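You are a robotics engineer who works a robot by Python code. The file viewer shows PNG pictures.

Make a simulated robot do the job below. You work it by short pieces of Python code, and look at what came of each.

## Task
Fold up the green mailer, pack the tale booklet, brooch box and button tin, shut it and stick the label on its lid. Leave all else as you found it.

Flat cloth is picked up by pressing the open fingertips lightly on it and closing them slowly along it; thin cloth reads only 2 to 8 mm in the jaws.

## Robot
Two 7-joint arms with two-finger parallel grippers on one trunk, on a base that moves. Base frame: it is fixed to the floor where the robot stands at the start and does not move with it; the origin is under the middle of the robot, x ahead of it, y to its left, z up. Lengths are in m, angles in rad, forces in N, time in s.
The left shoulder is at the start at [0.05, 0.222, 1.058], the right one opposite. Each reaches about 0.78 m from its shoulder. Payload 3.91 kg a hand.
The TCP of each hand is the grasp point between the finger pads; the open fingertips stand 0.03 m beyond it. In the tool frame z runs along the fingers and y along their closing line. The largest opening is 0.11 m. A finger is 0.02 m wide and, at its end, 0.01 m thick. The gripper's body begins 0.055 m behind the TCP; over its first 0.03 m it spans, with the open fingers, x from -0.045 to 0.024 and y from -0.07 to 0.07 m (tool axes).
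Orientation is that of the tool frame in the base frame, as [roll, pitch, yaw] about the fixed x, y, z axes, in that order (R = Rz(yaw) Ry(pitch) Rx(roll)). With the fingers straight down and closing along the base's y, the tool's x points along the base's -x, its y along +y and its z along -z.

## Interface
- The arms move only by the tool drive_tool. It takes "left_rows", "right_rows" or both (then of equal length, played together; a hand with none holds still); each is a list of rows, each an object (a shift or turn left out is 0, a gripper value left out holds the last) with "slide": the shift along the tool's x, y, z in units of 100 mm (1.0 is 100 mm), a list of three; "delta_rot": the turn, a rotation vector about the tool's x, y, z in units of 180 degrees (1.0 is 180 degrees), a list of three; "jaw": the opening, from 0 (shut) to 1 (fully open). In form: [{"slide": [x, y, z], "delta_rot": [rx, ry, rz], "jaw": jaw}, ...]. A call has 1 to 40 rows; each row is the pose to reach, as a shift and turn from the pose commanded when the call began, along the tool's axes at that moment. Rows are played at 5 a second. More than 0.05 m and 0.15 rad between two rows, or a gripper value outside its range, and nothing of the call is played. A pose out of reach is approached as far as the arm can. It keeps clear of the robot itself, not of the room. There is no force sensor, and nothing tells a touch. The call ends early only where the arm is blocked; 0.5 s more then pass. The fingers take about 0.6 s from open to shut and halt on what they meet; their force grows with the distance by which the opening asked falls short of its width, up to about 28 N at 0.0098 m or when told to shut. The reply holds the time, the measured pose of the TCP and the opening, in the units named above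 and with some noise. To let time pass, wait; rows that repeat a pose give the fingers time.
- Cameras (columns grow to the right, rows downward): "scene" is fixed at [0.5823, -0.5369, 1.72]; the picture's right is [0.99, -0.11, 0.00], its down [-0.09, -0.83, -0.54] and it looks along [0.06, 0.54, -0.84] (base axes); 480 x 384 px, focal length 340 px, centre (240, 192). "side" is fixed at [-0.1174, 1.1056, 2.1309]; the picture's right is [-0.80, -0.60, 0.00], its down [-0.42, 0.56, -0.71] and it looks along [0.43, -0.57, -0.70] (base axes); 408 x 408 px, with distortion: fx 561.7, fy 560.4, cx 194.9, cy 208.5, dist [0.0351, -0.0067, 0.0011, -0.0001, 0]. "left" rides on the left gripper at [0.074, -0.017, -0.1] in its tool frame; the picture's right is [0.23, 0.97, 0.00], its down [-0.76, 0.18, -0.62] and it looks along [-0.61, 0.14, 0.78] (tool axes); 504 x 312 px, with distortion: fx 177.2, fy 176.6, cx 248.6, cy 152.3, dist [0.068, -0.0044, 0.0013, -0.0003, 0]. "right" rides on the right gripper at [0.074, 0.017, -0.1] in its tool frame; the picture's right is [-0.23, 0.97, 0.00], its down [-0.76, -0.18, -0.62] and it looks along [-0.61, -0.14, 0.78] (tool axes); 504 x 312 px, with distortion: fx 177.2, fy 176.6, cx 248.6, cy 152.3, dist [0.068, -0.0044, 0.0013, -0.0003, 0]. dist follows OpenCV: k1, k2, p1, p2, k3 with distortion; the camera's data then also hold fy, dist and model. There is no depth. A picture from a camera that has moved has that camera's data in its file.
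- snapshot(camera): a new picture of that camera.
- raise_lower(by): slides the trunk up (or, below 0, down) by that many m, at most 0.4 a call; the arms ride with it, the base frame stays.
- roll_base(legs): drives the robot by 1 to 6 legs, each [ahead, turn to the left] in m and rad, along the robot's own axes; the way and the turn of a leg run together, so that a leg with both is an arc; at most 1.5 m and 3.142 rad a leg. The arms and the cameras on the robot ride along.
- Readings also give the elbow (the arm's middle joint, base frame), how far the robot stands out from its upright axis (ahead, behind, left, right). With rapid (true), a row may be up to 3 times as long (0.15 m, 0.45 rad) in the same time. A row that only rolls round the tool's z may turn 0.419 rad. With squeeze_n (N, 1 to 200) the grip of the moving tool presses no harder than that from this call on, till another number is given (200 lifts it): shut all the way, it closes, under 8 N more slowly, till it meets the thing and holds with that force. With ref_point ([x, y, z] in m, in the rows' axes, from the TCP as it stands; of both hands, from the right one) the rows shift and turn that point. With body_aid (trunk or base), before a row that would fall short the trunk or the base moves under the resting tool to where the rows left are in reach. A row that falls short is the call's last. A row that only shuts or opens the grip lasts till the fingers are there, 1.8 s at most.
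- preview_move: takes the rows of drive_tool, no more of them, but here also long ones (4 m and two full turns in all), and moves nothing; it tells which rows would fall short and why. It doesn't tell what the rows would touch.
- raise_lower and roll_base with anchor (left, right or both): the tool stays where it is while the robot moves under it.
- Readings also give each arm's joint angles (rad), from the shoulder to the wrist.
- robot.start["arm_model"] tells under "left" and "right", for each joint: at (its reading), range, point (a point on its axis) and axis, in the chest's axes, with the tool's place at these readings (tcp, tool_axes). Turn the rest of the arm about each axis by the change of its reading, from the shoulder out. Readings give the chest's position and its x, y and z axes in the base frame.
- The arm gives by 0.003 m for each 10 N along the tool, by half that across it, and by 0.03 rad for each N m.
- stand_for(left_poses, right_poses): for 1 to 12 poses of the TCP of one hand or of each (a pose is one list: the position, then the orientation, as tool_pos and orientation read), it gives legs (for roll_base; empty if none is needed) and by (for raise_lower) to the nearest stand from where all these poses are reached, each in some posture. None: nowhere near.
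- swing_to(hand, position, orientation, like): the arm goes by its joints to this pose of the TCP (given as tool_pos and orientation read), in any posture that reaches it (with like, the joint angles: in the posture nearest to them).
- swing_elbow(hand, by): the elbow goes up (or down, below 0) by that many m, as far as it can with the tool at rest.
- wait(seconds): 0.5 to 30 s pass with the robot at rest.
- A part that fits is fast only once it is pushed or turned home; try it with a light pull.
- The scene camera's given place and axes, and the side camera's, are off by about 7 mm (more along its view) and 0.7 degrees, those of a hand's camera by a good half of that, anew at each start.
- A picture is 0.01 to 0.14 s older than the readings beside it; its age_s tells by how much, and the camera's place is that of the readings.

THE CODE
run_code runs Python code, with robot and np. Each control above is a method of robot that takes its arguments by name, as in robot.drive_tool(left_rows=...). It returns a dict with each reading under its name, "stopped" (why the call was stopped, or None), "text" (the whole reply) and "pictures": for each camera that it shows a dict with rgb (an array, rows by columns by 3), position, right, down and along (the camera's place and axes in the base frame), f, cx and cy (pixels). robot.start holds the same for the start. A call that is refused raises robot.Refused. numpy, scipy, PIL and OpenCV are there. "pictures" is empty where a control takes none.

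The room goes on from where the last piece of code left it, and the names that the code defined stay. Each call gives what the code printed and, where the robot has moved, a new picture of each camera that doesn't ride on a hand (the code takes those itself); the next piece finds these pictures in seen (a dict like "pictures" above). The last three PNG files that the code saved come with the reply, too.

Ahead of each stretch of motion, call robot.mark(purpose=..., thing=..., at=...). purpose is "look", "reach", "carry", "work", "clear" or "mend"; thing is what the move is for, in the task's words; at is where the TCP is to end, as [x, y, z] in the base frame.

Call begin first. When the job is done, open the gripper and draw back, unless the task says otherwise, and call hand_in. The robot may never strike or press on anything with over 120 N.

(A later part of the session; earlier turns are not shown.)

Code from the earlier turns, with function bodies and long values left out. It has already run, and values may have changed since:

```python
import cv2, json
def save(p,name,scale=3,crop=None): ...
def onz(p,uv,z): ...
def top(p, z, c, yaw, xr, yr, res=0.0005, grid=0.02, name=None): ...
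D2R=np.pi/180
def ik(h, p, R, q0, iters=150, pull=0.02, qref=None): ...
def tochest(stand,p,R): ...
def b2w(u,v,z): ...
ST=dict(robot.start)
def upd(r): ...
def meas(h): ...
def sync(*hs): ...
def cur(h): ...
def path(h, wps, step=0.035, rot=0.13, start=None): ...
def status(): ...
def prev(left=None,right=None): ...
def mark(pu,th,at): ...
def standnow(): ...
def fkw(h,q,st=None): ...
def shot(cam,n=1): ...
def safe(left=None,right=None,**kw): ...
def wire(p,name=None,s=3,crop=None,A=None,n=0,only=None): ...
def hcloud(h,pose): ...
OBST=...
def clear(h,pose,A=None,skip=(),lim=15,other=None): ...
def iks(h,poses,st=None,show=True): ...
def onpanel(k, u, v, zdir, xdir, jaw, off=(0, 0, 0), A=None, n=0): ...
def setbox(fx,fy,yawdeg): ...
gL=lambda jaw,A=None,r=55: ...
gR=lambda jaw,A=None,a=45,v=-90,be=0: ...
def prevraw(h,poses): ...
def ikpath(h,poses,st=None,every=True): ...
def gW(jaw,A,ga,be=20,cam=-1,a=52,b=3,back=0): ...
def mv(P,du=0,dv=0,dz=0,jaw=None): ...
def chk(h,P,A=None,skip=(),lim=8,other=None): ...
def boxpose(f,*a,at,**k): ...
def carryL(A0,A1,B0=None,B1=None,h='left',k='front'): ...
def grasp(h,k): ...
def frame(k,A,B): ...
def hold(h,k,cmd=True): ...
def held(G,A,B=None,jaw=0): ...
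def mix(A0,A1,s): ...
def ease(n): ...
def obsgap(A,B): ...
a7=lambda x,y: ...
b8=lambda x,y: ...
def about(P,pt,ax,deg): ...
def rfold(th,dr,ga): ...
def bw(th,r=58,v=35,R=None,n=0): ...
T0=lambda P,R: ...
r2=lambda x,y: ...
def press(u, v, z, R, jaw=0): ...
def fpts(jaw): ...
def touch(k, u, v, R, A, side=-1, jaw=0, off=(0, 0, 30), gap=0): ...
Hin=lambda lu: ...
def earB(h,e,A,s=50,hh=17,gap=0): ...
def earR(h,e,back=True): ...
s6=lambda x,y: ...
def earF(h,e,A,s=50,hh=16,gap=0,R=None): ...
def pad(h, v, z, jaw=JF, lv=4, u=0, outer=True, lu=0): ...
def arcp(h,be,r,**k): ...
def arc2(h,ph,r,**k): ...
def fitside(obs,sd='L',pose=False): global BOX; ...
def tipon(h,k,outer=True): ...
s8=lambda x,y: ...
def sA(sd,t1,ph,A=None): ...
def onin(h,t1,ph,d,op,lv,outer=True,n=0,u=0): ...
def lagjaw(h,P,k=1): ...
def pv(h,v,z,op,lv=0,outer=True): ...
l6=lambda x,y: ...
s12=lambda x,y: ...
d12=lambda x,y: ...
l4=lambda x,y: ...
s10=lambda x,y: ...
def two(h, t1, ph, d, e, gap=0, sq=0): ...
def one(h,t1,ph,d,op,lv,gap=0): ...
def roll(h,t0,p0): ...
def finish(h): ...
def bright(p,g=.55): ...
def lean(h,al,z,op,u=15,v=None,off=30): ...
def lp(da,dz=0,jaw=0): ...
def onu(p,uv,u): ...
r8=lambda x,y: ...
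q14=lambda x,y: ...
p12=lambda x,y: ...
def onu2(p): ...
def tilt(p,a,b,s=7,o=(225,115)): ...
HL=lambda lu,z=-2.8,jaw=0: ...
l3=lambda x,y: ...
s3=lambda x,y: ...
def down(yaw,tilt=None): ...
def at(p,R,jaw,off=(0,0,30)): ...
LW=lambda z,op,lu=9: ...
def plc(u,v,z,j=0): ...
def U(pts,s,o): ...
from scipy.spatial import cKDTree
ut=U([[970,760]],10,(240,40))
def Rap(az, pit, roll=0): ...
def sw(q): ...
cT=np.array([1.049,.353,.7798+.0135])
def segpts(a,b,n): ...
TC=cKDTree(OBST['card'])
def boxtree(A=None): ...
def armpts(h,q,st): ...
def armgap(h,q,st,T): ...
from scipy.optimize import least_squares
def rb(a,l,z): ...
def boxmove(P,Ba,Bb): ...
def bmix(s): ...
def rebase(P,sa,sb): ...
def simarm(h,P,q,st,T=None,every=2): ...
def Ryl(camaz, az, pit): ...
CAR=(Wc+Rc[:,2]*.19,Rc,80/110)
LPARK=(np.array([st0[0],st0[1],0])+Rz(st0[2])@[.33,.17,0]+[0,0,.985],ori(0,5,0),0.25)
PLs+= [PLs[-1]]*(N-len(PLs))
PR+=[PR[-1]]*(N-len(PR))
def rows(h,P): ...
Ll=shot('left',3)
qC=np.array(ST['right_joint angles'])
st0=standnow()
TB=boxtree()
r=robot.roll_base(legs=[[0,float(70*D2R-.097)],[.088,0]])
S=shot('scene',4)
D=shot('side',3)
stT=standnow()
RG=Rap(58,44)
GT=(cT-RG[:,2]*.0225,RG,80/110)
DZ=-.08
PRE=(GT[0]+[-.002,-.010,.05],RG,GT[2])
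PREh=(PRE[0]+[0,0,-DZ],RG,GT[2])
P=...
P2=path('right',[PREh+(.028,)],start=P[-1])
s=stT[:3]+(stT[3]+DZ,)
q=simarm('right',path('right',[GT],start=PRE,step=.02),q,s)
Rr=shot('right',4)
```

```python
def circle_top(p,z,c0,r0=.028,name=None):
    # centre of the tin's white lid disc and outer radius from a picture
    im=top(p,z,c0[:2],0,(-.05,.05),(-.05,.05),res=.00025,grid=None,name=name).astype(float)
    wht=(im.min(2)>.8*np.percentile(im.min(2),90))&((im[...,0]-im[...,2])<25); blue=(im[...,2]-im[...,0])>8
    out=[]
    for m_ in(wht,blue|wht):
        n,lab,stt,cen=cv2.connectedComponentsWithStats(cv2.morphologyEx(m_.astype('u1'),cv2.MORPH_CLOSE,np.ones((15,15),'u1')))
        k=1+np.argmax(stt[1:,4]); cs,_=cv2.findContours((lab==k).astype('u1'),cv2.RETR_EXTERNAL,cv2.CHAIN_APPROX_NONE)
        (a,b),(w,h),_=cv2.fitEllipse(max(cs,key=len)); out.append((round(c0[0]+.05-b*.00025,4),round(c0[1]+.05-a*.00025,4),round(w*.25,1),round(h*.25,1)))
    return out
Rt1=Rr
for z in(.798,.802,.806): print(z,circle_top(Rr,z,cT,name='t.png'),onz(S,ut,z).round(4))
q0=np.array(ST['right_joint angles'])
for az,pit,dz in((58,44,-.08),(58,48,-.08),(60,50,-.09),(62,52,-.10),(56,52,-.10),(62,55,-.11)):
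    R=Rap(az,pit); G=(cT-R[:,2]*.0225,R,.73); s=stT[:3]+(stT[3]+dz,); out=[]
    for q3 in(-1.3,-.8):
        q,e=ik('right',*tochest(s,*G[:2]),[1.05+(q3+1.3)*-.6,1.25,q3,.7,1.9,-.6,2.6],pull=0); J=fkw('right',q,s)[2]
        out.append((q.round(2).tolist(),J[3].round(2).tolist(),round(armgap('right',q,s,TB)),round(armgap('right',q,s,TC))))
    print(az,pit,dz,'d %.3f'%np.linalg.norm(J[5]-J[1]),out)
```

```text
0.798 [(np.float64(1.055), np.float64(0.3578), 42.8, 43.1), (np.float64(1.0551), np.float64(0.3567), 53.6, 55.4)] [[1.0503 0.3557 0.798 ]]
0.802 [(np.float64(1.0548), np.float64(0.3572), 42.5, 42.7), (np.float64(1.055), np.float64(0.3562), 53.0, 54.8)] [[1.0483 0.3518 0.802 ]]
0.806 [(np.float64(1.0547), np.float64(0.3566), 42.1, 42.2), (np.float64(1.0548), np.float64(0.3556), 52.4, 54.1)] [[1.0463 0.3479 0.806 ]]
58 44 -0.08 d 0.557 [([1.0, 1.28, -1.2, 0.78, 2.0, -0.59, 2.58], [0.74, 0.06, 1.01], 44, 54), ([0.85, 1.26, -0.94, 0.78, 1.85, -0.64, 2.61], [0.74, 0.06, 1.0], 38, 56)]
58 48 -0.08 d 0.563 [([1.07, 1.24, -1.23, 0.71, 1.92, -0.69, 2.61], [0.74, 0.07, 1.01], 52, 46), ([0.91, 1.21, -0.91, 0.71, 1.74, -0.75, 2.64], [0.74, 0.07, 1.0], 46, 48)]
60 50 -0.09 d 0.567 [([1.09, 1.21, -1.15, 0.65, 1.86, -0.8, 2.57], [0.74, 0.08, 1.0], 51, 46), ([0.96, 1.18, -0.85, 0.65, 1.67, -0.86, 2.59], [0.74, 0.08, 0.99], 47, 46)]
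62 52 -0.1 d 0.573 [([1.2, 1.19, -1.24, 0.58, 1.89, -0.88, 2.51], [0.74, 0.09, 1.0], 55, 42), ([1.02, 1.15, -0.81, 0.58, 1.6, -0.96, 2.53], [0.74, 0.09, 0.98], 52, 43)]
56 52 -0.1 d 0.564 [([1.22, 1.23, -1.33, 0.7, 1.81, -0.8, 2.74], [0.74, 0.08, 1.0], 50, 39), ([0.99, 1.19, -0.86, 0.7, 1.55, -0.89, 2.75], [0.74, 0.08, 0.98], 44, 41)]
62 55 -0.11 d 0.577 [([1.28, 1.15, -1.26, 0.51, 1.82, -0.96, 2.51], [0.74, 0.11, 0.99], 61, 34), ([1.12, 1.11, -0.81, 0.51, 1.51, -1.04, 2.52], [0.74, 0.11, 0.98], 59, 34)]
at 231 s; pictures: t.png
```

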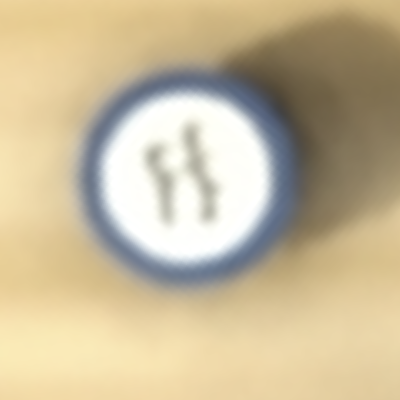

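```python
cT=np.array([1.0548,.3572,.7798]); AZ,PIT=57,52; RG=Rap(AZ,PIT); ea=np.array([np.cos(AZ*D2R),np.sin(AZ*D2R),0])
GT=at(cT+ea*.007+[0,0,.009],RG,76/110); DZ=-.10
PRE=(GT[0]+[-.003,-.008,.045],RG,GT[2]); PREh=(PRE[0]+[0,0,-DZ],RG,GT[2])
P2=path('right',[PREh+(.024,)])
q=simarm('right',P2,np.array(ST['right_joint angles']),standnow(),every=1)
for dz in(-.03,-.06,-.1):
    s=stT[:3]+(stT[3]+dz,); print(dz,round(armgap('right',q,s,TB)),round(armgap('right',q,s,TC)))
q=simarm('right',path('right',[GT],start=PRE,step=.02),q,s)
safe(None,P2); print(ST['right_elbow'])
q=np.array(ST['right_joint angles']); st=standnow(); g=[]
for dz in(0,-.03,-.06,-.1):
    s=st[:3]+(st[3]+dz,); g.append((round(armgap('right',q,s,TB)),round(armgap('right',q,s,TC))))
print(g); assert min(min(x) for x in g)>22
r=robot.raise_lower(by=DZ); upd(r); sync(); status(); print(ST['right_tool_pos'],PRE[0],ST['right_elbow'])
Rr=shot('right',4); S=shot('scene',3); save(Rr,'r.png',3); save(S,'s.png',3)
```

```text
0 [1.037 0.333 1.002] [ 1.27  1.37 -1.13  0.89  1.7  -0.92  2.75] 0.0 elb [0.74 0.04 1.12] d 0.546 arm box/card 101 82 hand card 71 xmax 1.093 zmin 0.973
1 [1.041 0.336 0.98 ] [ 1.26  1.31 -1.15  0.8   1.68 -0.93  2.75] 0.0 elb [0.74 0.06 1.12] d 0.555 arm box/card 110 68 hand card 72 xmax 1.097 zmin 0.950
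2 [1.046 0.34  0.957] [ 1.26  1.24 -1.16  0.7   1.66 -0.94  2.74] 0.0 elb [0.74 0.08 1.11] d 0.564 arm box/card 120 52 hand card 71 xmax 1.100 zmin 0.928
-0.03 101 34
-0.06 78 26
-0.1 52 34
0 [1.047 0.342 0.842] [ 1.23  1.22 -1.15  0.66  1.69 -0.92  2.71] 0.0 elb [0.74 0.08 1.01] d 0.567 arm box/card 53 34 hand card 63 xmax 1.101 zmin 0.813
2 [1.049 0.348 0.812] [ 1.17  1.15 -1.13  0.57  1.73 -0.87  2.64] 0.0 elb [0.74 0.1  0.99] d 0.574 arm box/card 59 33 hand card 74 xmax 1.103 zmin 0.783
left box [-350.6  667.9  206.4] err [-0.1  0.2  0.2] rot [0. 0. 0.] w 0.0279 q [ 1.46  0.91 -1.31  2.32  1.55 -1.73  1.38]
right box [512.9 492.  177.9] err [-1.1  2.1  0.3] rot [ 0.3 -0.3  0.2] w 0.0756 q [ 1.27  1.24 -1.2   0.7   1.69 -0.92  2.74]
t 231.8 base [0.2205, 0.0928, 1.232] chest [0.2192, 0.091, 1.1402]
[0.7427, 0.0773, 1.116]
[(121, 50), (102, 32), (79, 24), (53, 32)]
left box [-349.7  668.4  107.1] err [0. 0. 0.] rot [0. 0. 0.] w 0.0279 q [ 1.46  0.91 -1.31  2.32  1.56 -1.73  1.38]
right box [513.6 490.5  79.4] err [0. 0. 0.] rot [0. 0. 0.] w 0.0756 q [ 1.31  1.24 -1.26  0.7   1.72 -0.92  2.73]
t 233.8 base [0.2205, 0.0928, 1.232] chest [0.2189, 0.0916, 1.0394]
[1.0451, 0.3401, 0.8592] [1.0456 0.3396 0.8574] [0.7435, 0.0778, 1.0155]
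at 234 s; pictures: scene, side, r.png, s.png
```

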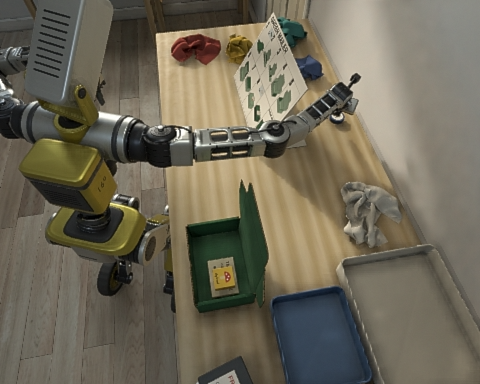

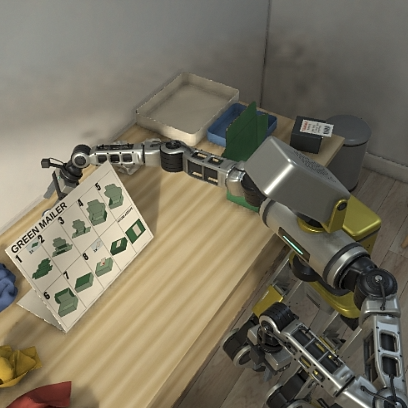

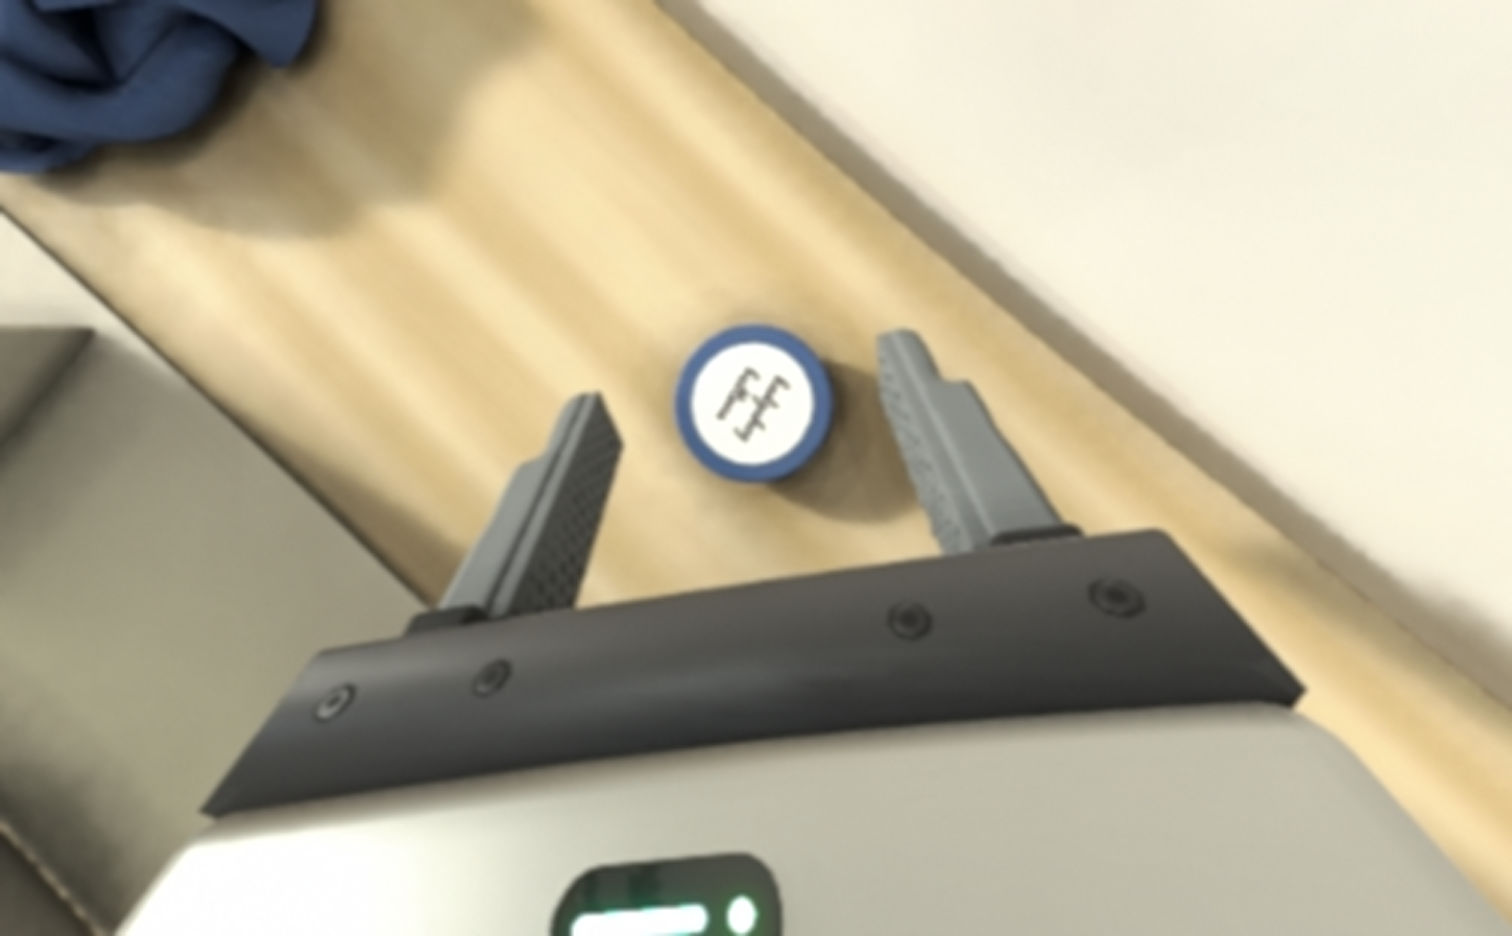

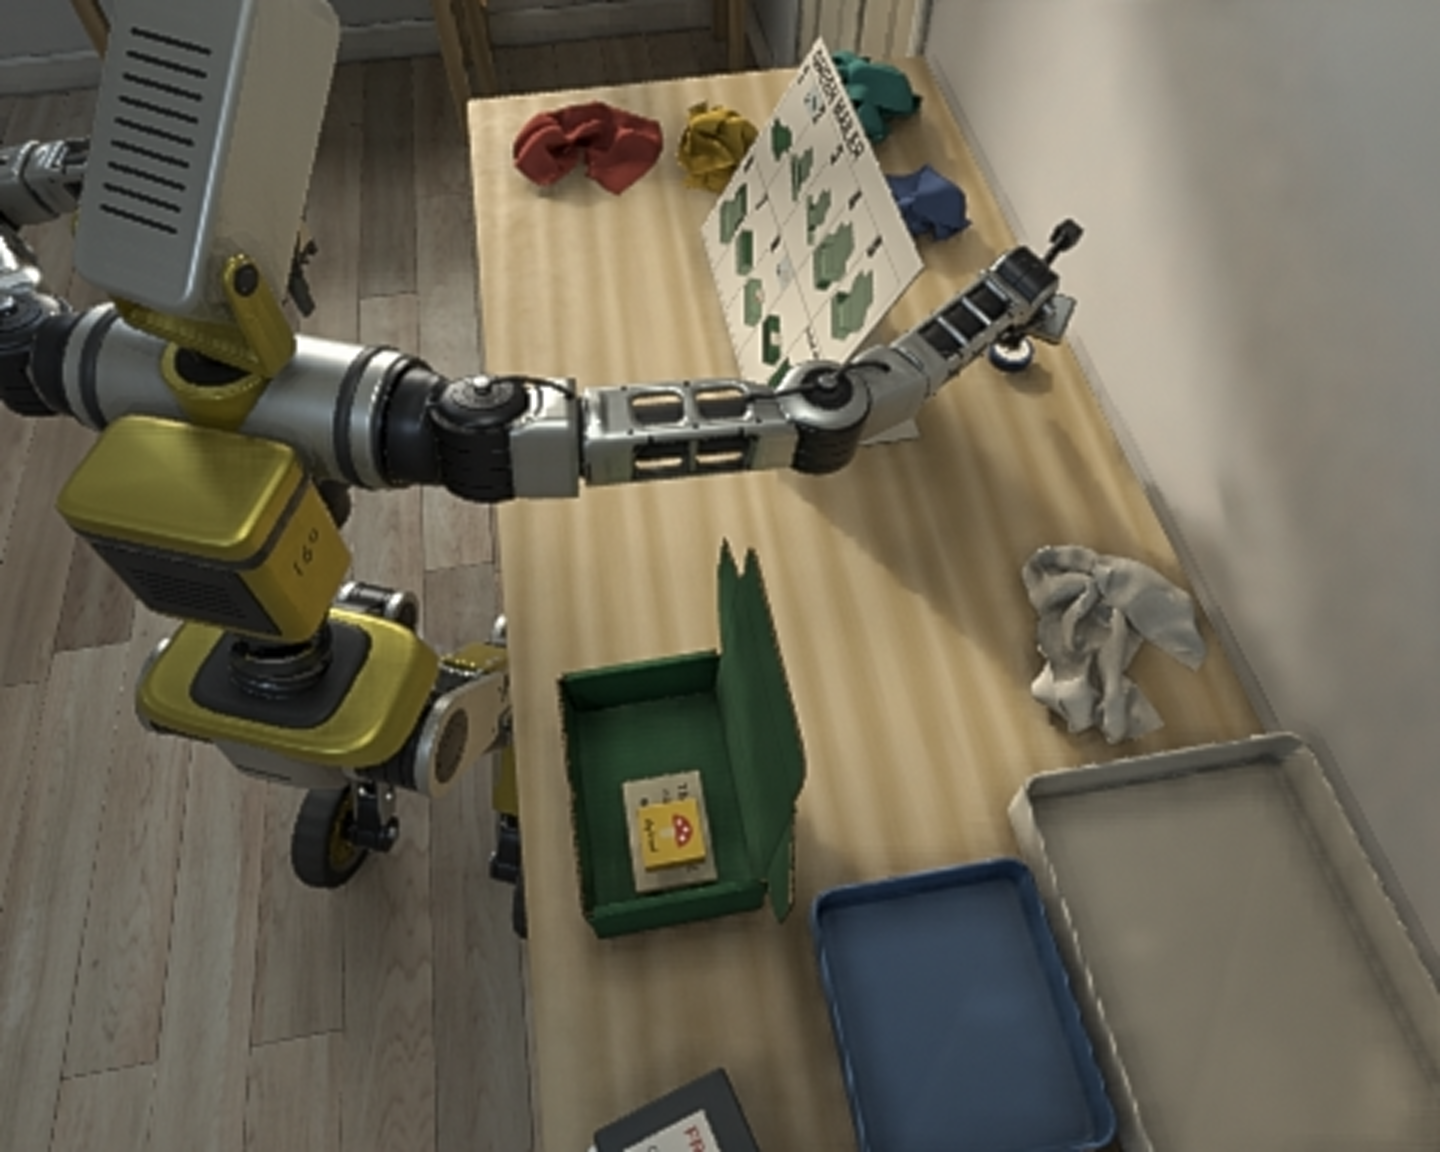

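```python
for z in(.796,.80,.804): print(z,circle_top(Rr,z,cT,name='t.png'),circle_top(Rt1,z,cT))
DL=shot('side',10); SL=shot('scene',8)
save(DL,'d.png',16,(280,100,350,165)); save(SL,'s.png',14,(185,344,270,384))
```

```text
0.796 [(np.float64(1.054), np.float64(0.36), 42.2, 42.4), (np.float64(1.0542), np.float64(0.3595), 55.1, 56.2)] [(np.float64(1.0551), np.float64(0.3581), 43.1, 43.3), (np.float64(1.0552), np.float64(0.3571), 54.0, 55.7)]
0.8 [(np.float64(1.0542), np.float64(0.3594), 41.4, 41.7), (np.float64(1.0543), np.float64(0.3589), 53.9, 55.0)] [(np.float64(1.0549), np.float64(0.3575), 42.6, 42.8), (np.float64(1.0551), np.float64(0.3565), 53.3, 55.1)]
0.804 [(np.float64(1.0543), np.float64(0.3588), 40.6, 40.9), (np.float64(1.0545), np.float64(0.3583), 52.7, 53.8)] [(np.float64(1.0547), np.float64(0.3569), 42.3, 42.5), (np.float64(1.0549), np.float64(0.3559), 52.7, 54.4)]
at 234 s; pictures: t.png, d.png, s.png
```

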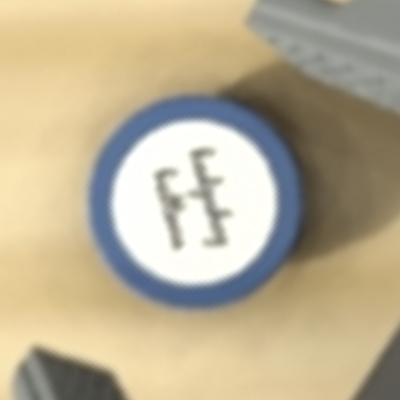

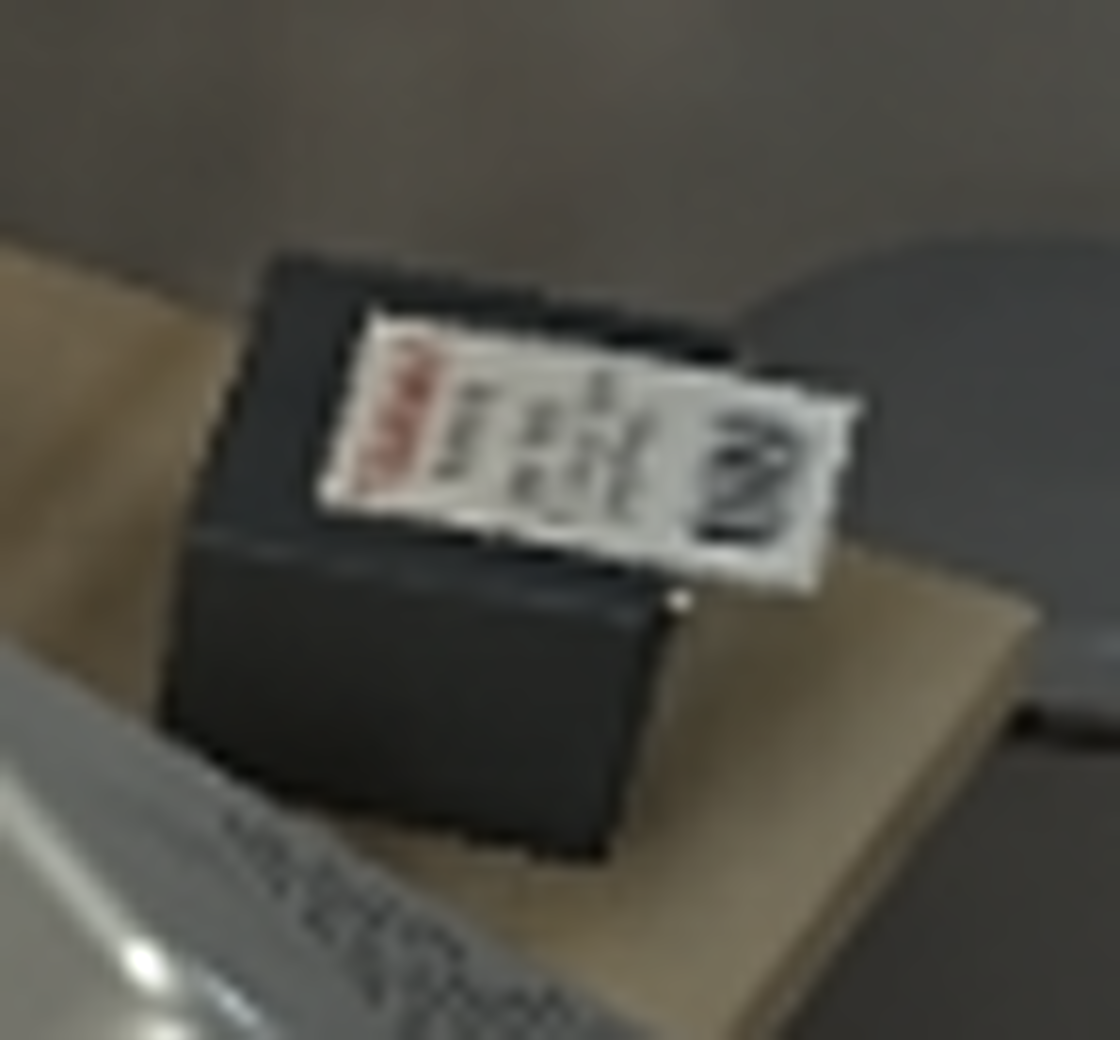

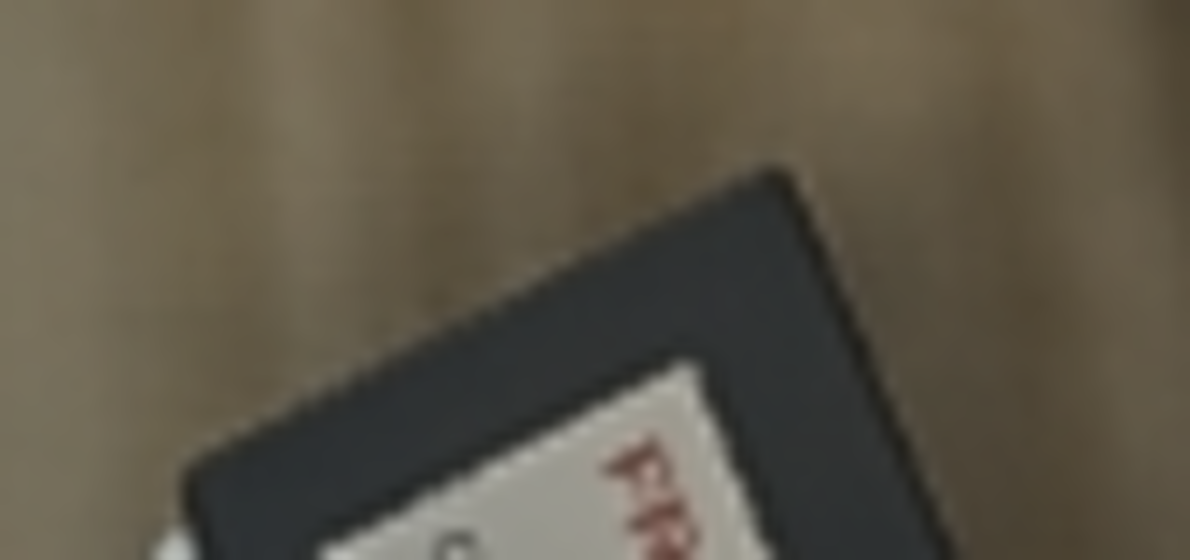

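```python
cT=np.array([1.0543,.3592,.7798]); GT=at(cT+ea*.0075+[0,0,.0088],RG,76/110)
P=path('right',[(GT[0]+[0,0,.016],RG,GT[2],.016),GT+(.009,)])
safe(None,P); print(meas('right')[0]-GT[0],ST['right_elbow'],round(armgap('right',np.array(ST['right_joint angles']),standnow(),TC)))
Rr=shot('right',4); save(Rr,'r.png',3)
p,R=meas('right'); c_=circle_top(Rr,.80,cT); print(c_); tp=p+R[:,2]*.03; print('tip',tp,(tp[:2]-c_[0][:2])@ea[:2],(tp[:2]-c_[0][:2])@R[:2,1])
```

```text
left box [-350.9  667.8  105.7] err [-1.1 -0.6 -1.4] rot [-0.1  0.   0. ] w 0.0279 q [ 1.46  0.91 -1.31  2.32  1.56 -1.73  1.38]
right box [517.3 500.3  30.3] err [-0.2  0.2 -2.1] rot [-0.3 -0.1  0. ] w 0.0756 q [ 1.21  1.14 -1.22  0.54  1.78 -0.85  2.63]
t 235.0 base [0.2205, 0.0928, 1.232] chest [0.2191, 0.0917, 1.0394]
[-0.0002  0.0002 -0.0021] [0.7397, 0.1038, 0.9952] 28
[(np.float64(1.0548), np.float64(0.3595), 40.9, 41.3), (np.float64(1.055), np.float64(0.3592), 53.5, 54.7)]
tip [1.0582 0.3656 0.7864] 0.00694493749336025 -0.00047192748099777175
at 235 s; pictures: scene, side, r.png
```

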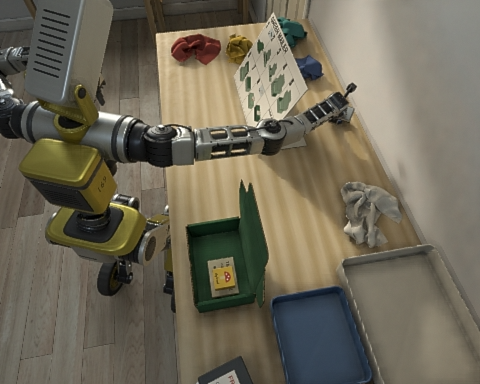

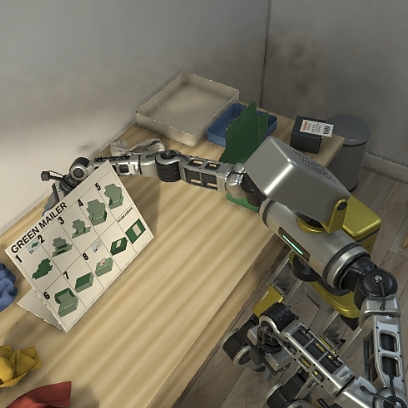

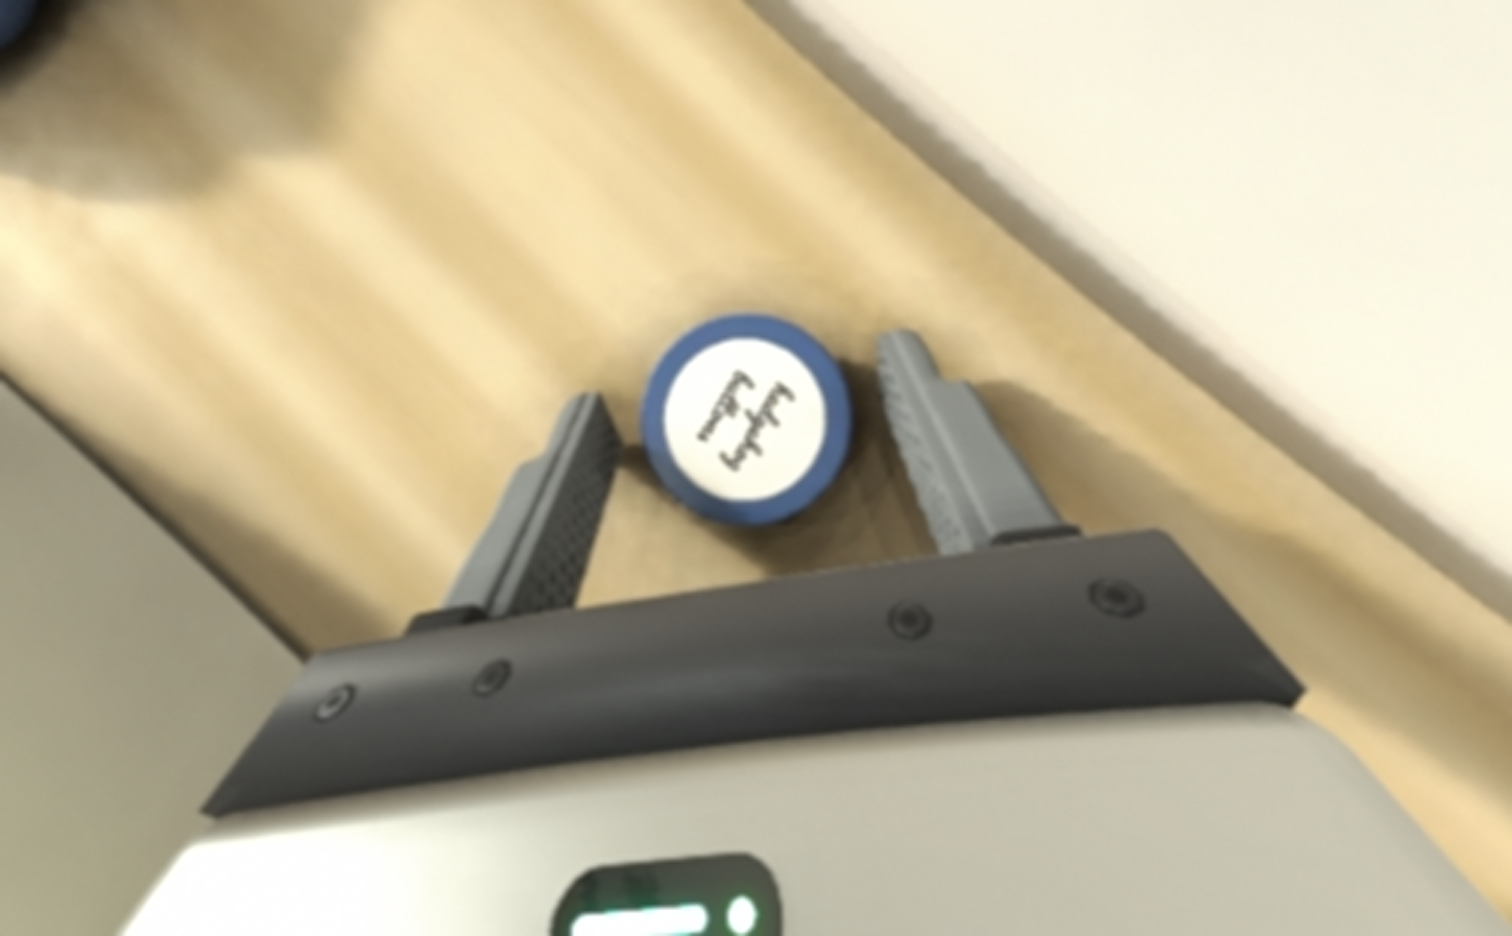

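```python
c=cur('right'); safe(None,[(c[0],c[1],0.0)],squeeze_n=16); assert .045<ST['right_grip_width']<.06
GRIP=meas('right'); tinT=GRIP[1].T@(np.array([1.0548,.3595,.7798])-GRIP[0]); print(tinT)   # centre of the tin's base in the tool frame
P=path('right',[(c[0]+[0,0,.014],RG,0,.014),(c[0]+[-.008,-.028,.05],RG,0,.024)])
stF=(.165,-.213,4*D2R,.09)
RP=Rap(94,52)
def tinat(u,v,z,R=None,j=0):
    R=RP if R is None else R; return (b2w(u,v,z)-R@tinT,R,j)
mark('carry','button tin',tinat(0,57,2.4)[0]); safe(None,P)
q=np.array(ST['right_joint angles']); st=standnow(); g=[]
for dz in(0,.03,.06,.11):
    s=st[:3]+(st[3]+dz,); g.append((round(armgap('right',q,s,TB)),round(armgap('right',q,s,TC))))
print(g); assert min(min(x) for x in g)>20
r=robot.raise_lower(by=.11); upd(r); sync(); status()
st=standnow(); PP_=tinat(-25,45,125); PPn=rebase(PP_,stF,st); print(PPn[0])
P=path('right',[(np.array([1.01,.325,1.06]),Rap(64,52),0,.035),(np.array([.95,.35,1.125]),Rap(74,52),0),(np.array([.80,.42,1.135]),Rap(100,52),0),(np.array([.60,.48,1.09]),Rap(130,52),0),(PPn[0]+[.08,.01,.05],Rap(152,52),0),PPn+(.035,)],step=.045)
q=simarm('right',P,np.array(ST['right_joint angles']),st); print(len(P)); prev(None,P)
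print('hands',cKDTree(hcloud('left',cur('left'))).query(hcloud('right',P[-1]))[0].min())
q=simarm('right',path('right',[tinat(0,57,2.4)],start=PP_),q,stF); print(clear('right',tinat(0,57,2.4,j=.6),lim=15))
Rr=shot('right',2); save(Rr,'r.png',3)
```

```text
left box [-351.1  667.8  105.6] err [-1.3 -0.6 -1.5] rot [-0.1  0.   0. ] w 0.0279 q [ 1.46  0.91 -1.31  2.32  1.56 -1.73  1.38]
right box [516.7 500.1  30.6] err [-0.7 -0.  -1.8] rot [-0.2  0.3  0. ] w 0.0555 q [ 1.22  1.13 -1.22  0.52  1.78 -0.86  2.62]
t 236.1 base [0.2205, 0.0928, 1.232] chest [0.219, 0.0917, 1.0394]
[-0.0092  0.0009  0.0315]
left box [-351.   667.8  105.6] err [-1.2 -0.6 -1.5] rot [-0.1  0.   0. ] w 0.0279 q [ 1.46  0.91 -1.31  2.32  1.56 -1.73  1.38]
right box [506.9 473.6  80.5] err [-0.7  0.8 -1.9] rot [-0.2  0.3  0. ] w 0.0552 q [ 1.26  1.32 -1.22  0.8   1.71 -0.93  2.77]
t 237.3 base [0.2205, 0.0928, 1.232] chest [0.2191, 0.0917, 1.0394]
[(43, 43), (64, 37), (89, 42), (113, 70)]
left box [-349.5  668.1  214.7] err [0. 0. 0.] rot [0. 0. 0.] w 0.0279 q [ 1.46  0.91 -1.31  2.32  1.55 -1.73  1.38]
right box [507.3 474.2 190.5] err [0. 0. 0.] rot [0. 0. 0.] w 0.0552 q [ 1.28  1.32 -1.25  0.8   1.72 -0.92  2.77]
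t 239.1 base [0.2205, 0.0928, 1.232] chest [0.2187, 0.092, 1.1503]
[0.313  0.4586 0.9376]
0 [1.029 0.324 1.002] [ 1.35  1.36 -1.24  0.86  1.69 -1.    2.77] 0.0 elb [0.74 0.05 1.14] d 0.549 arm box/card 112 90 hand card 70 xmax 1.081 zmin 0.972
2 [1.005 0.327 1.065] [ 1.48  1.39 -1.18  0.96  1.61 -1.18  2.77] 0.0 elb [0.74 0.04 1.15] d 0.538 arm box/card 111 131 hand card 78 xmax 1.060 zmin 1.035
4 [0.949 0.351 1.125] [ 1.6   1.38 -1.14  1.12  1.59 -1.37  2.8 ] 0.0 elb [0.74 0.04 1.16] d 0.518 arm box/card 116 162 hand card 99 xmax 1.010 zmin 1.095
6 [0.871 0.387 1.13 ] [ 1.61  1.38 -1.16  1.33  1.7  -1.38  2.79] 0.0 elb [0.74 0.04 1.16] d 0.486 arm box/card 116 162 hand card 58 xmax 0.938 zmin 1.100
8 [0.793 0.422 1.133] [ 1.63  1.33 -1.2   1.47  1.78 -1.38  2.78] 0.0 elb [0.74 0.06 1.16] d 0.462 arm box/card 126 156 hand card 80 xmax 0.876 zmin 1.104
10 [0.712 0.446 1.115] [ 1.63  1.28 -1.26  1.63  1.85 -1.31  2.77] 0.0 elb [0.74 0.07 1.16] d 0.431 arm box/card 133 150 hand card 116 xmax 0.821 zmin 1.085
12 [0.632 0.47  1.097] [ 1.64  1.17 -1.34  1.72  1.89 -1.24  2.74] 0.0 elb [0.74 0.1  1.16] d 0.412 arm box/card 151 148 hand card 155 xmax 0.769 zmin 1.067
14 [0.553 0.477 1.067] [ 1.63  1.08 -1.43  1.84  1.89 -1.13  2.75] 0.0 elb [0.74 0.13 1.16] d 0.386 arm box/card 165 149 hand card 207 xmax 0.709 zmin 1.037
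16 [0.476 0.473 1.029] [ 1.66  0.97 -1.58  1.95  1.85 -0.97  2.8 ] 0.0 elb [0.73 0.16 1.17] d 0.361 arm box/card 175 149 hand card 255 xmax 0.644 zmin 0.999
18 [0.399 0.469 0.991] [ 1.67  0.79 -1.72  1.99  1.78 -0.82  2.85] 0.0 elb [0.71 0.21 1.17] d 0.352 arm box/card 189 156 hand card 294 xmax 0.575 zmin 0.961
20 [0.341 0.462 0.955] [ 1.64  0.62 -1.81  1.98  1.7  -0.72  2.89] 0.0 elb [0.68 0.25 1.16] d 0.355 arm box/card 199 172 hand card 322 xmax 0.522 zmin 0.925
21 [0.313 0.459 0.938] [ 1.59  0.54 -1.81  1.96  1.65 -0.7   2.91] 0.0 elb [0.66 0.27 1.15] d 0.360 arm box/card 202 178 hand card 337 xmax 0.495 zmin 0.908
22
every row is in reach
hands 0.047166270880828844
0 [ 0.545 -0.151  0.905] [ 1.48  0.52 -1.79  1.9   1.57 -0.7   2.88] 0.0 elb [ 0.5  -0.54  1.12] d 0.374 arm box/card 66 522 hand card 399 xmax 0.619 zmin 0.875
2 [ 0.557 -0.144  0.843] [ 1.19  0.49 -1.62  1.75  1.43 -0.78  2.76] 0.0 elb [ 0.49 -0.53  1.05] d 0.406 arm box/card 48 495 hand card 376 xmax 0.631 zmin 0.814
3 [ 0.563 -0.14   0.813] [ 1.06  0.45 -1.53  1.66  1.38 -0.81  2.67] 0.0 elb [ 0.48 -0.53  1.01] d 0.425 arm box/card 39 482 hand card 368 xmax 0.637 zmin 0.783
['f+/base 3', 'f-/base 3', 'body/front 8', 'body/back 10', 'body/lid 10', 'table 3']
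at 239 s; pictures: scene, side, r.png
```

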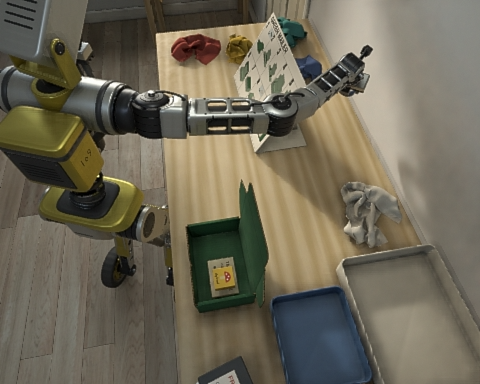

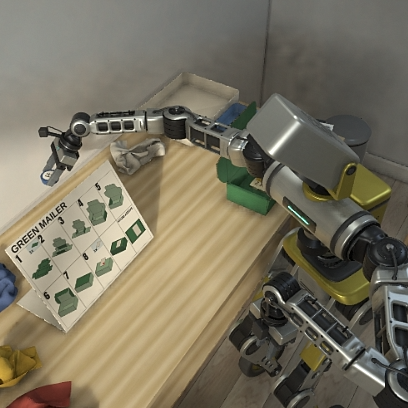

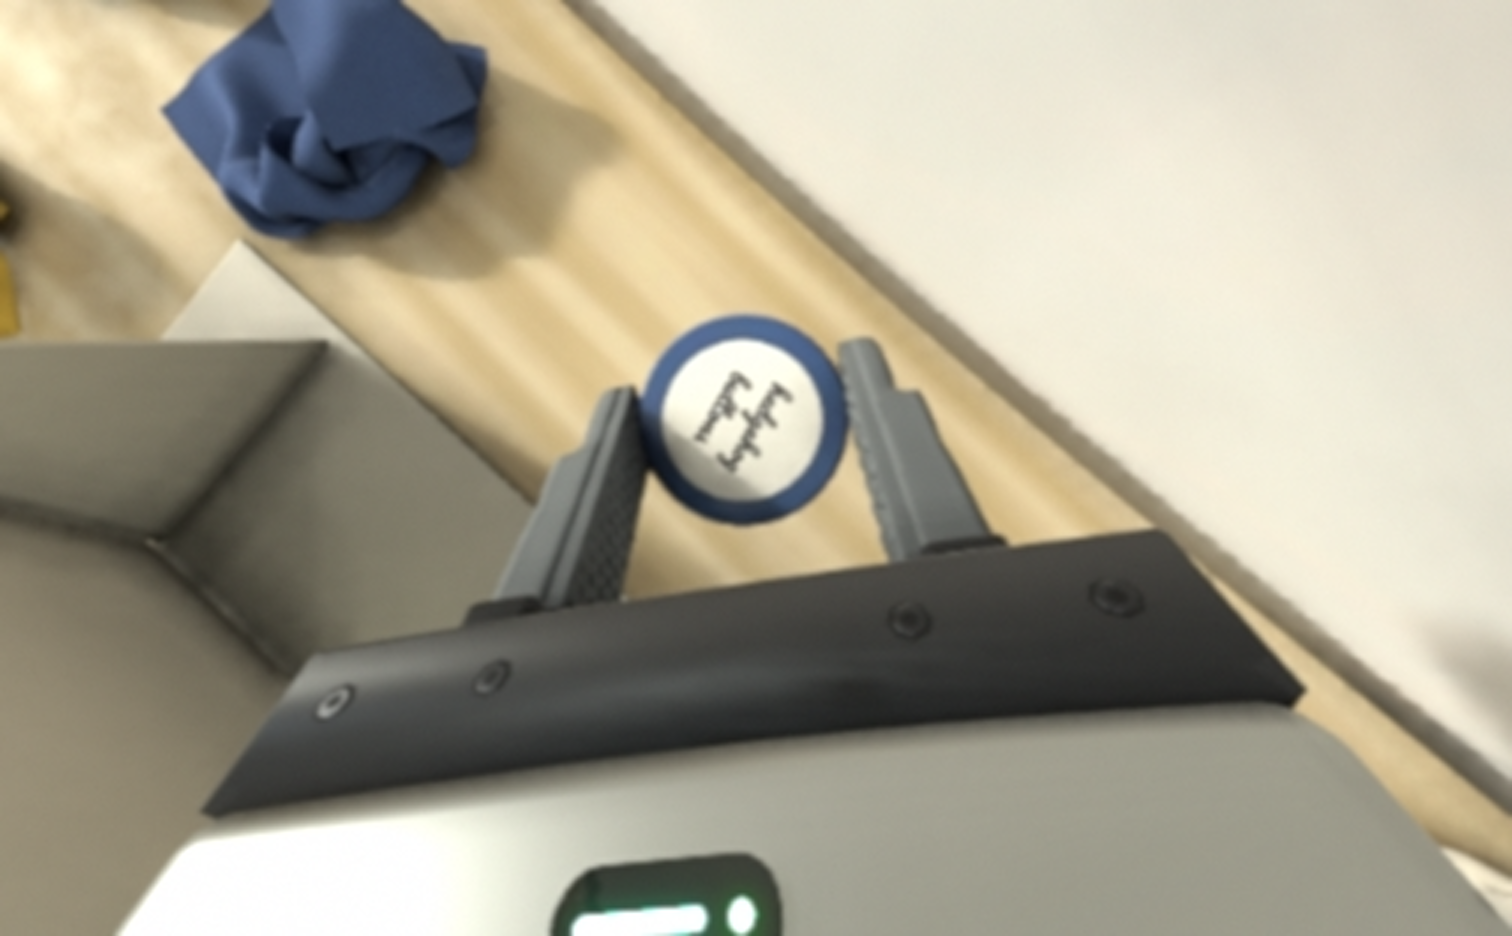

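```python
PP_=tinat(-25,30,125,Rap(97,52)); PPn=rebase(PP_,stF,st)
P=path('right',[(np.array([1.01,.325,1.06]),Rap(64,52),0,.035),(np.array([.95,.35,1.125]),Rap(75,52),0),(np.array([.80,.42,1.135]),Rap(101,52),0),(np.array([.60,.48,1.08]),Rap(132,52),0),(PPn[0]+[.08,.012,.045],Rap(155,52),0),PPn+(.035,)],step=.045)
safe(None,P); print(ST['right_elbow'],ST['stands out'])
st=standnow(); q=np.array(ST['right_joint angles']); ql=np.array(ST['left_joint angles']); h0=st[2]; bx,by,bh=ST['robot x, y, heading']
d1=(by-(-.2165))/np.sin(bh); x1=bx-d1*np.cos(bh); d3=(.165-x1)/np.cos(4*D2R); legs=[[-float(d1),0],[0,float(4*D2R-bh)],[float(d3),0]]; print(legs)
SS=[(bx-s*d1*np.cos(bh),by-s*d1*np.sin(bh),bh,st[3]) for s in np.linspace(0,1,6)]+[(x1,-.2165,t,st[3]) for t in np.linspace(bh,4*D2R,8)]+[stF[:3]+(st[3],)]
for s in SS:
    Hr=hcloud('right',rebase(cur('right'),st,s)); Hl=hcloud('left',rebase(cur('left'),st,s))
    print(np.round(s,2),round(armgap('right',q,s,TB)),round(armgap('left',ql,s,TB)),round(TB.query(Hr)[0].min()*1000),round(TB.query(Hl)[0].min()*1000),'holder',round(armgap('right',q,s,cKDTree(OBST['holder']))))
```

```text
left box [-350.6  668.3  215.7] err [-1.1  0.2  1. ] rot [0. 0. 0.] w 0.0279 q [ 1.46  0.91 -1.31  2.32  1.56 -1.73  1.38]
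right box [-192.7  653.1  158.4] err [ 1.7 -1.2  0.6] rot [-0.3 -0.1  0.1] w 0.0552 q [ 1.25  0.6  -1.41  1.95  1.53 -1.02  2.79]
t 244.0 base [0.2206, 0.0928, 1.232] chest [0.2186, 0.092, 1.1505]
[0.6681, 0.248, 1.0719] [0.438, 0.293, 0.509, 0.434]
[[-0.32794171844381365, 0], [0, -1.1621868299202267], [0.05352249109679793, 0]]
[0.22 0.09 1.23 0.09] 180 556 428 566 holder 536
[0.2  0.03 1.23 0.09] 152 547 384 536 holder 491
[ 0.18 -0.03  1.23  0.09] 119 545 346 506 holder 448
[ 0.16 -0.09  1.23  0.09] 82 549 318 479 holder 406
[ 0.13 -0.15  1.23  0.09] 58 542 302 459 holder 368
[ 0.11 -0.22  1.23  0.09] 45 532 275 449 holder 330
[ 0.11 -0.22  1.23  0.09] 45 532 275 449 holder 330
[ 0.11 -0.22  1.07  0.09] 27 492 229 405 holder 297
[ 0.11 -0.22  0.9   0.09] 26 452 182 360 holder 248
[ 0.11 -0.22  0.73  0.09] 40 412 132 308 holder 197
[ 0.11 -0.22  0.57  0.09] 67 375 106 254 holder 165
[ 0.11 -0.22  0.4   0.09] 103 328 71 201 holder 153
[ 0.11 -0.22  0.24  0.09] 111 276 56 154 holder 153
[ 0.11 -0.22  0.07  0.09] 122 233 56 123 holder 153
[ 0.16 -0.21  0.07  0.09] 70 190 42 114 holder 153
at 244 s; pictures: scene, side
```

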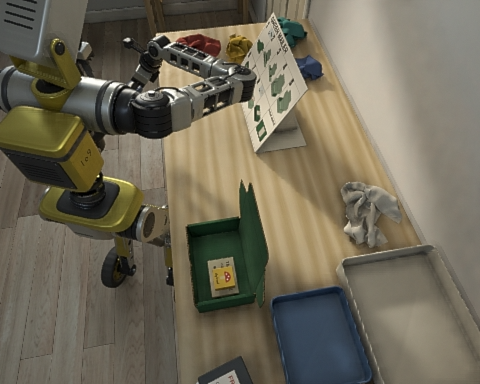

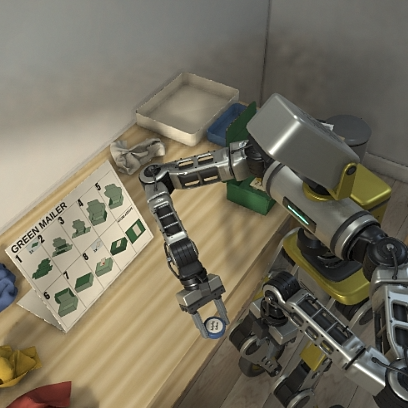

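```python
dt=-15*D2R; hm=bh+dt/2; yt=-.2195; ch=(by-yt)/np.sin(hm); L1_=ch*(dt/2)/np.sin(dt/2); x1=bx-ch*np.cos(hm); d3=(.165-x1)/np.cos(4*D2R)
legs=[[-float(L1_),float(dt)],[0,float(4*D2R-bh-dt)],[float(d3),0]]; print(legs)
SS=[]
for s in np.linspace(0.1,1,6):
    a=dt*s; c_=L1_*s*np.sin(a/2)/(a/2); SS.append((bx-c_*np.cos(bh+a/2),by-c_*np.sin(bh+a/2),bh+a,st[3]))
SS+=[(x1,yt,t,st[3]) for t in np.linspace(bh+dt,4*D2R,6)]
g=[round(armgap('right',q,s,TB)) for s in SS]; print(g); assert min(g)>45
r=robot.roll_base(legs=legs); upd(r); sync(); status()
S=shot('scene',4); Rr=shot('right',4); Ll=shot('left',4); D=shot('side',4)
wire(bright(Rr,1.5),'r.png',3); wire(bright(Ll,1.5),'l.png',3); wire(S,'s.png',6,(150,150,310,340));
```

```text
[[-0.351229753561687, -0.2617993877991494], [0, -0.9003874421210774], [0.1031696560398633, 0]]
[161, 116, 69, 25, 37, 74, 74, 82, 110, 141, 159, 171]
Traceback (most recent call last):
  File "code172", line 7, in <module>
    g=[round(armgap('right',q,s,TB)) for s in SS]; print(g); assert min(g)>45
                                                                    ^^^^^^^^^
AssertionError
at 244 s; pictures: none, as the robot has not moved
```

```python
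def trace(legs,s0,n=8):
    x,y,h=s0; out=[]
    for L_,a_ in legs:
        for s in np.linspace(0,1,n+1)[1:]:
            a=a_*s; c_=L_*s*(np.sin(a/2)/(a/2) if abs(a)>1e-6 else 1); out.append((x+c_*np.cos(h+a/2),y+c_*np.sin(h+a/2),h+a))
        x,y,h=out[-1]
    return out
best=[]
for d1 in(.12,.16,.2,.24):
    for dt in(-30,-45,-66.6):
        dt=dt*D2R
        def mk(v): 
            l=[[-d1,0],[-v[0],dt]]
            if abs(4*D2R-bh-dt)>.01: l.append([0,4*D2R-bh-dt])
            return l+[[v[1],0]]
        r_=least_squares(lambda v:np.array(trace(mk(v),(bx,by,bh),1)[-1][:2])-stF[:2],[.15,.1]); lg=mk(r_.x)
        g=min(armgap('right',q,s+(st[3],),TB) for s in trace(lg,(bx,by,bh))); print(np.round(lg,3).tolist(),round(g)); best.append((g,lg))
```

```text
[[-0.12, 0.0], [-0.247, -0.524], [0.0, -0.639], [0.122, 0.0]] 6
[[-0.12, 0.0], [-0.282, -0.785], [0.0, -0.377], [0.168, 0.0]] -2
[[-0.12, 0.0], [-0.368, -1.162], [0.262, 0.0]] -7
[[-0.16, 0.0], [-0.199, -0.524], [0.0, -0.639], [0.109, 0.0]] 3
[[-0.16, 0.0], [-0.228, -0.785], [0.0, -0.377], [0.146, 0.0]] 3
[[-0.16, 0.0], [-0.298, -1.162], [0.222, 0.0]] -2
[[-0.2, 0.0], [-0.152, -0.524], [0.0, -0.639], [0.096, 0.0]] 4
[[-0.2, 0.0], [-0.174, -0.785], [0.0, -0.377], [0.124, 0.0]] 0
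[[-0.2, 0.0], [-0.227, -1.162], [0.182, 0.0]] 4
[[-0.24, 0.0], [-0.104, -0.524], [0.0, -0.639], [0.083, 0.0]] 10
[[-0.24, 0.0], [-0.119, -0.785], [0.0, -0.377], [0.102, 0.0]] 6
[[-0.24, 0.0], [-0.156, -1.162], [0.142, 0.0]] 8
at 244 s; pictures: none, as the robot has not moved
```

```python
legs=[[-.365,0],[0,float(9*D2R-bh)],[.068,float(-5*D2R)]]
tr=trace(legs,(bx,by,bh),16); print(np.round(tr[-1],3)); g=min(armgap('right',q,s+(st[3],),TB) for s in tr); print(g)
gh=min(TB.query(hcloud('right',rebase(cur('right'),st,s+(st[3],))))[0].min() for s in tr); print(gh); assert g>33 and gh>.025
r=robot.roll_base(legs=legs); upd(r); sync(); status()
S=shot('scene',4); Rr=shot('right',4); Ll=shot('left',4); D=shot('side',4)
wire(bright(Rr,1.5),'r.png',3); wire(bright(Ll,1.5),'l.png',3); wire(S,'s.png',6,(150,150,310,340));
```

```text
[ 0.167 -0.244  0.07 ]
39.28579707214563
0.04193138179252087
left box [-72.7 136.4 215.6] err [0. 0. 0.] rot [0. 0. 0.] w 0.0279 q [ 1.46  0.91 -1.31  2.32  1.56 -1.73  1.38]
right box [-25.4 -14.8 157.7] err [0. 0. 0.] rot [0. 0. 0.] w 0.0552 q [ 1.25  0.6  -1.41  1.95  1.53 -1.02  2.79]
t 249.9 base [0.1687, -0.2427, 0.068] chest [0.1664, -0.2442, 1.1494]
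at 250 s; pictures: scene, side, r.png, l.png, s.png
```

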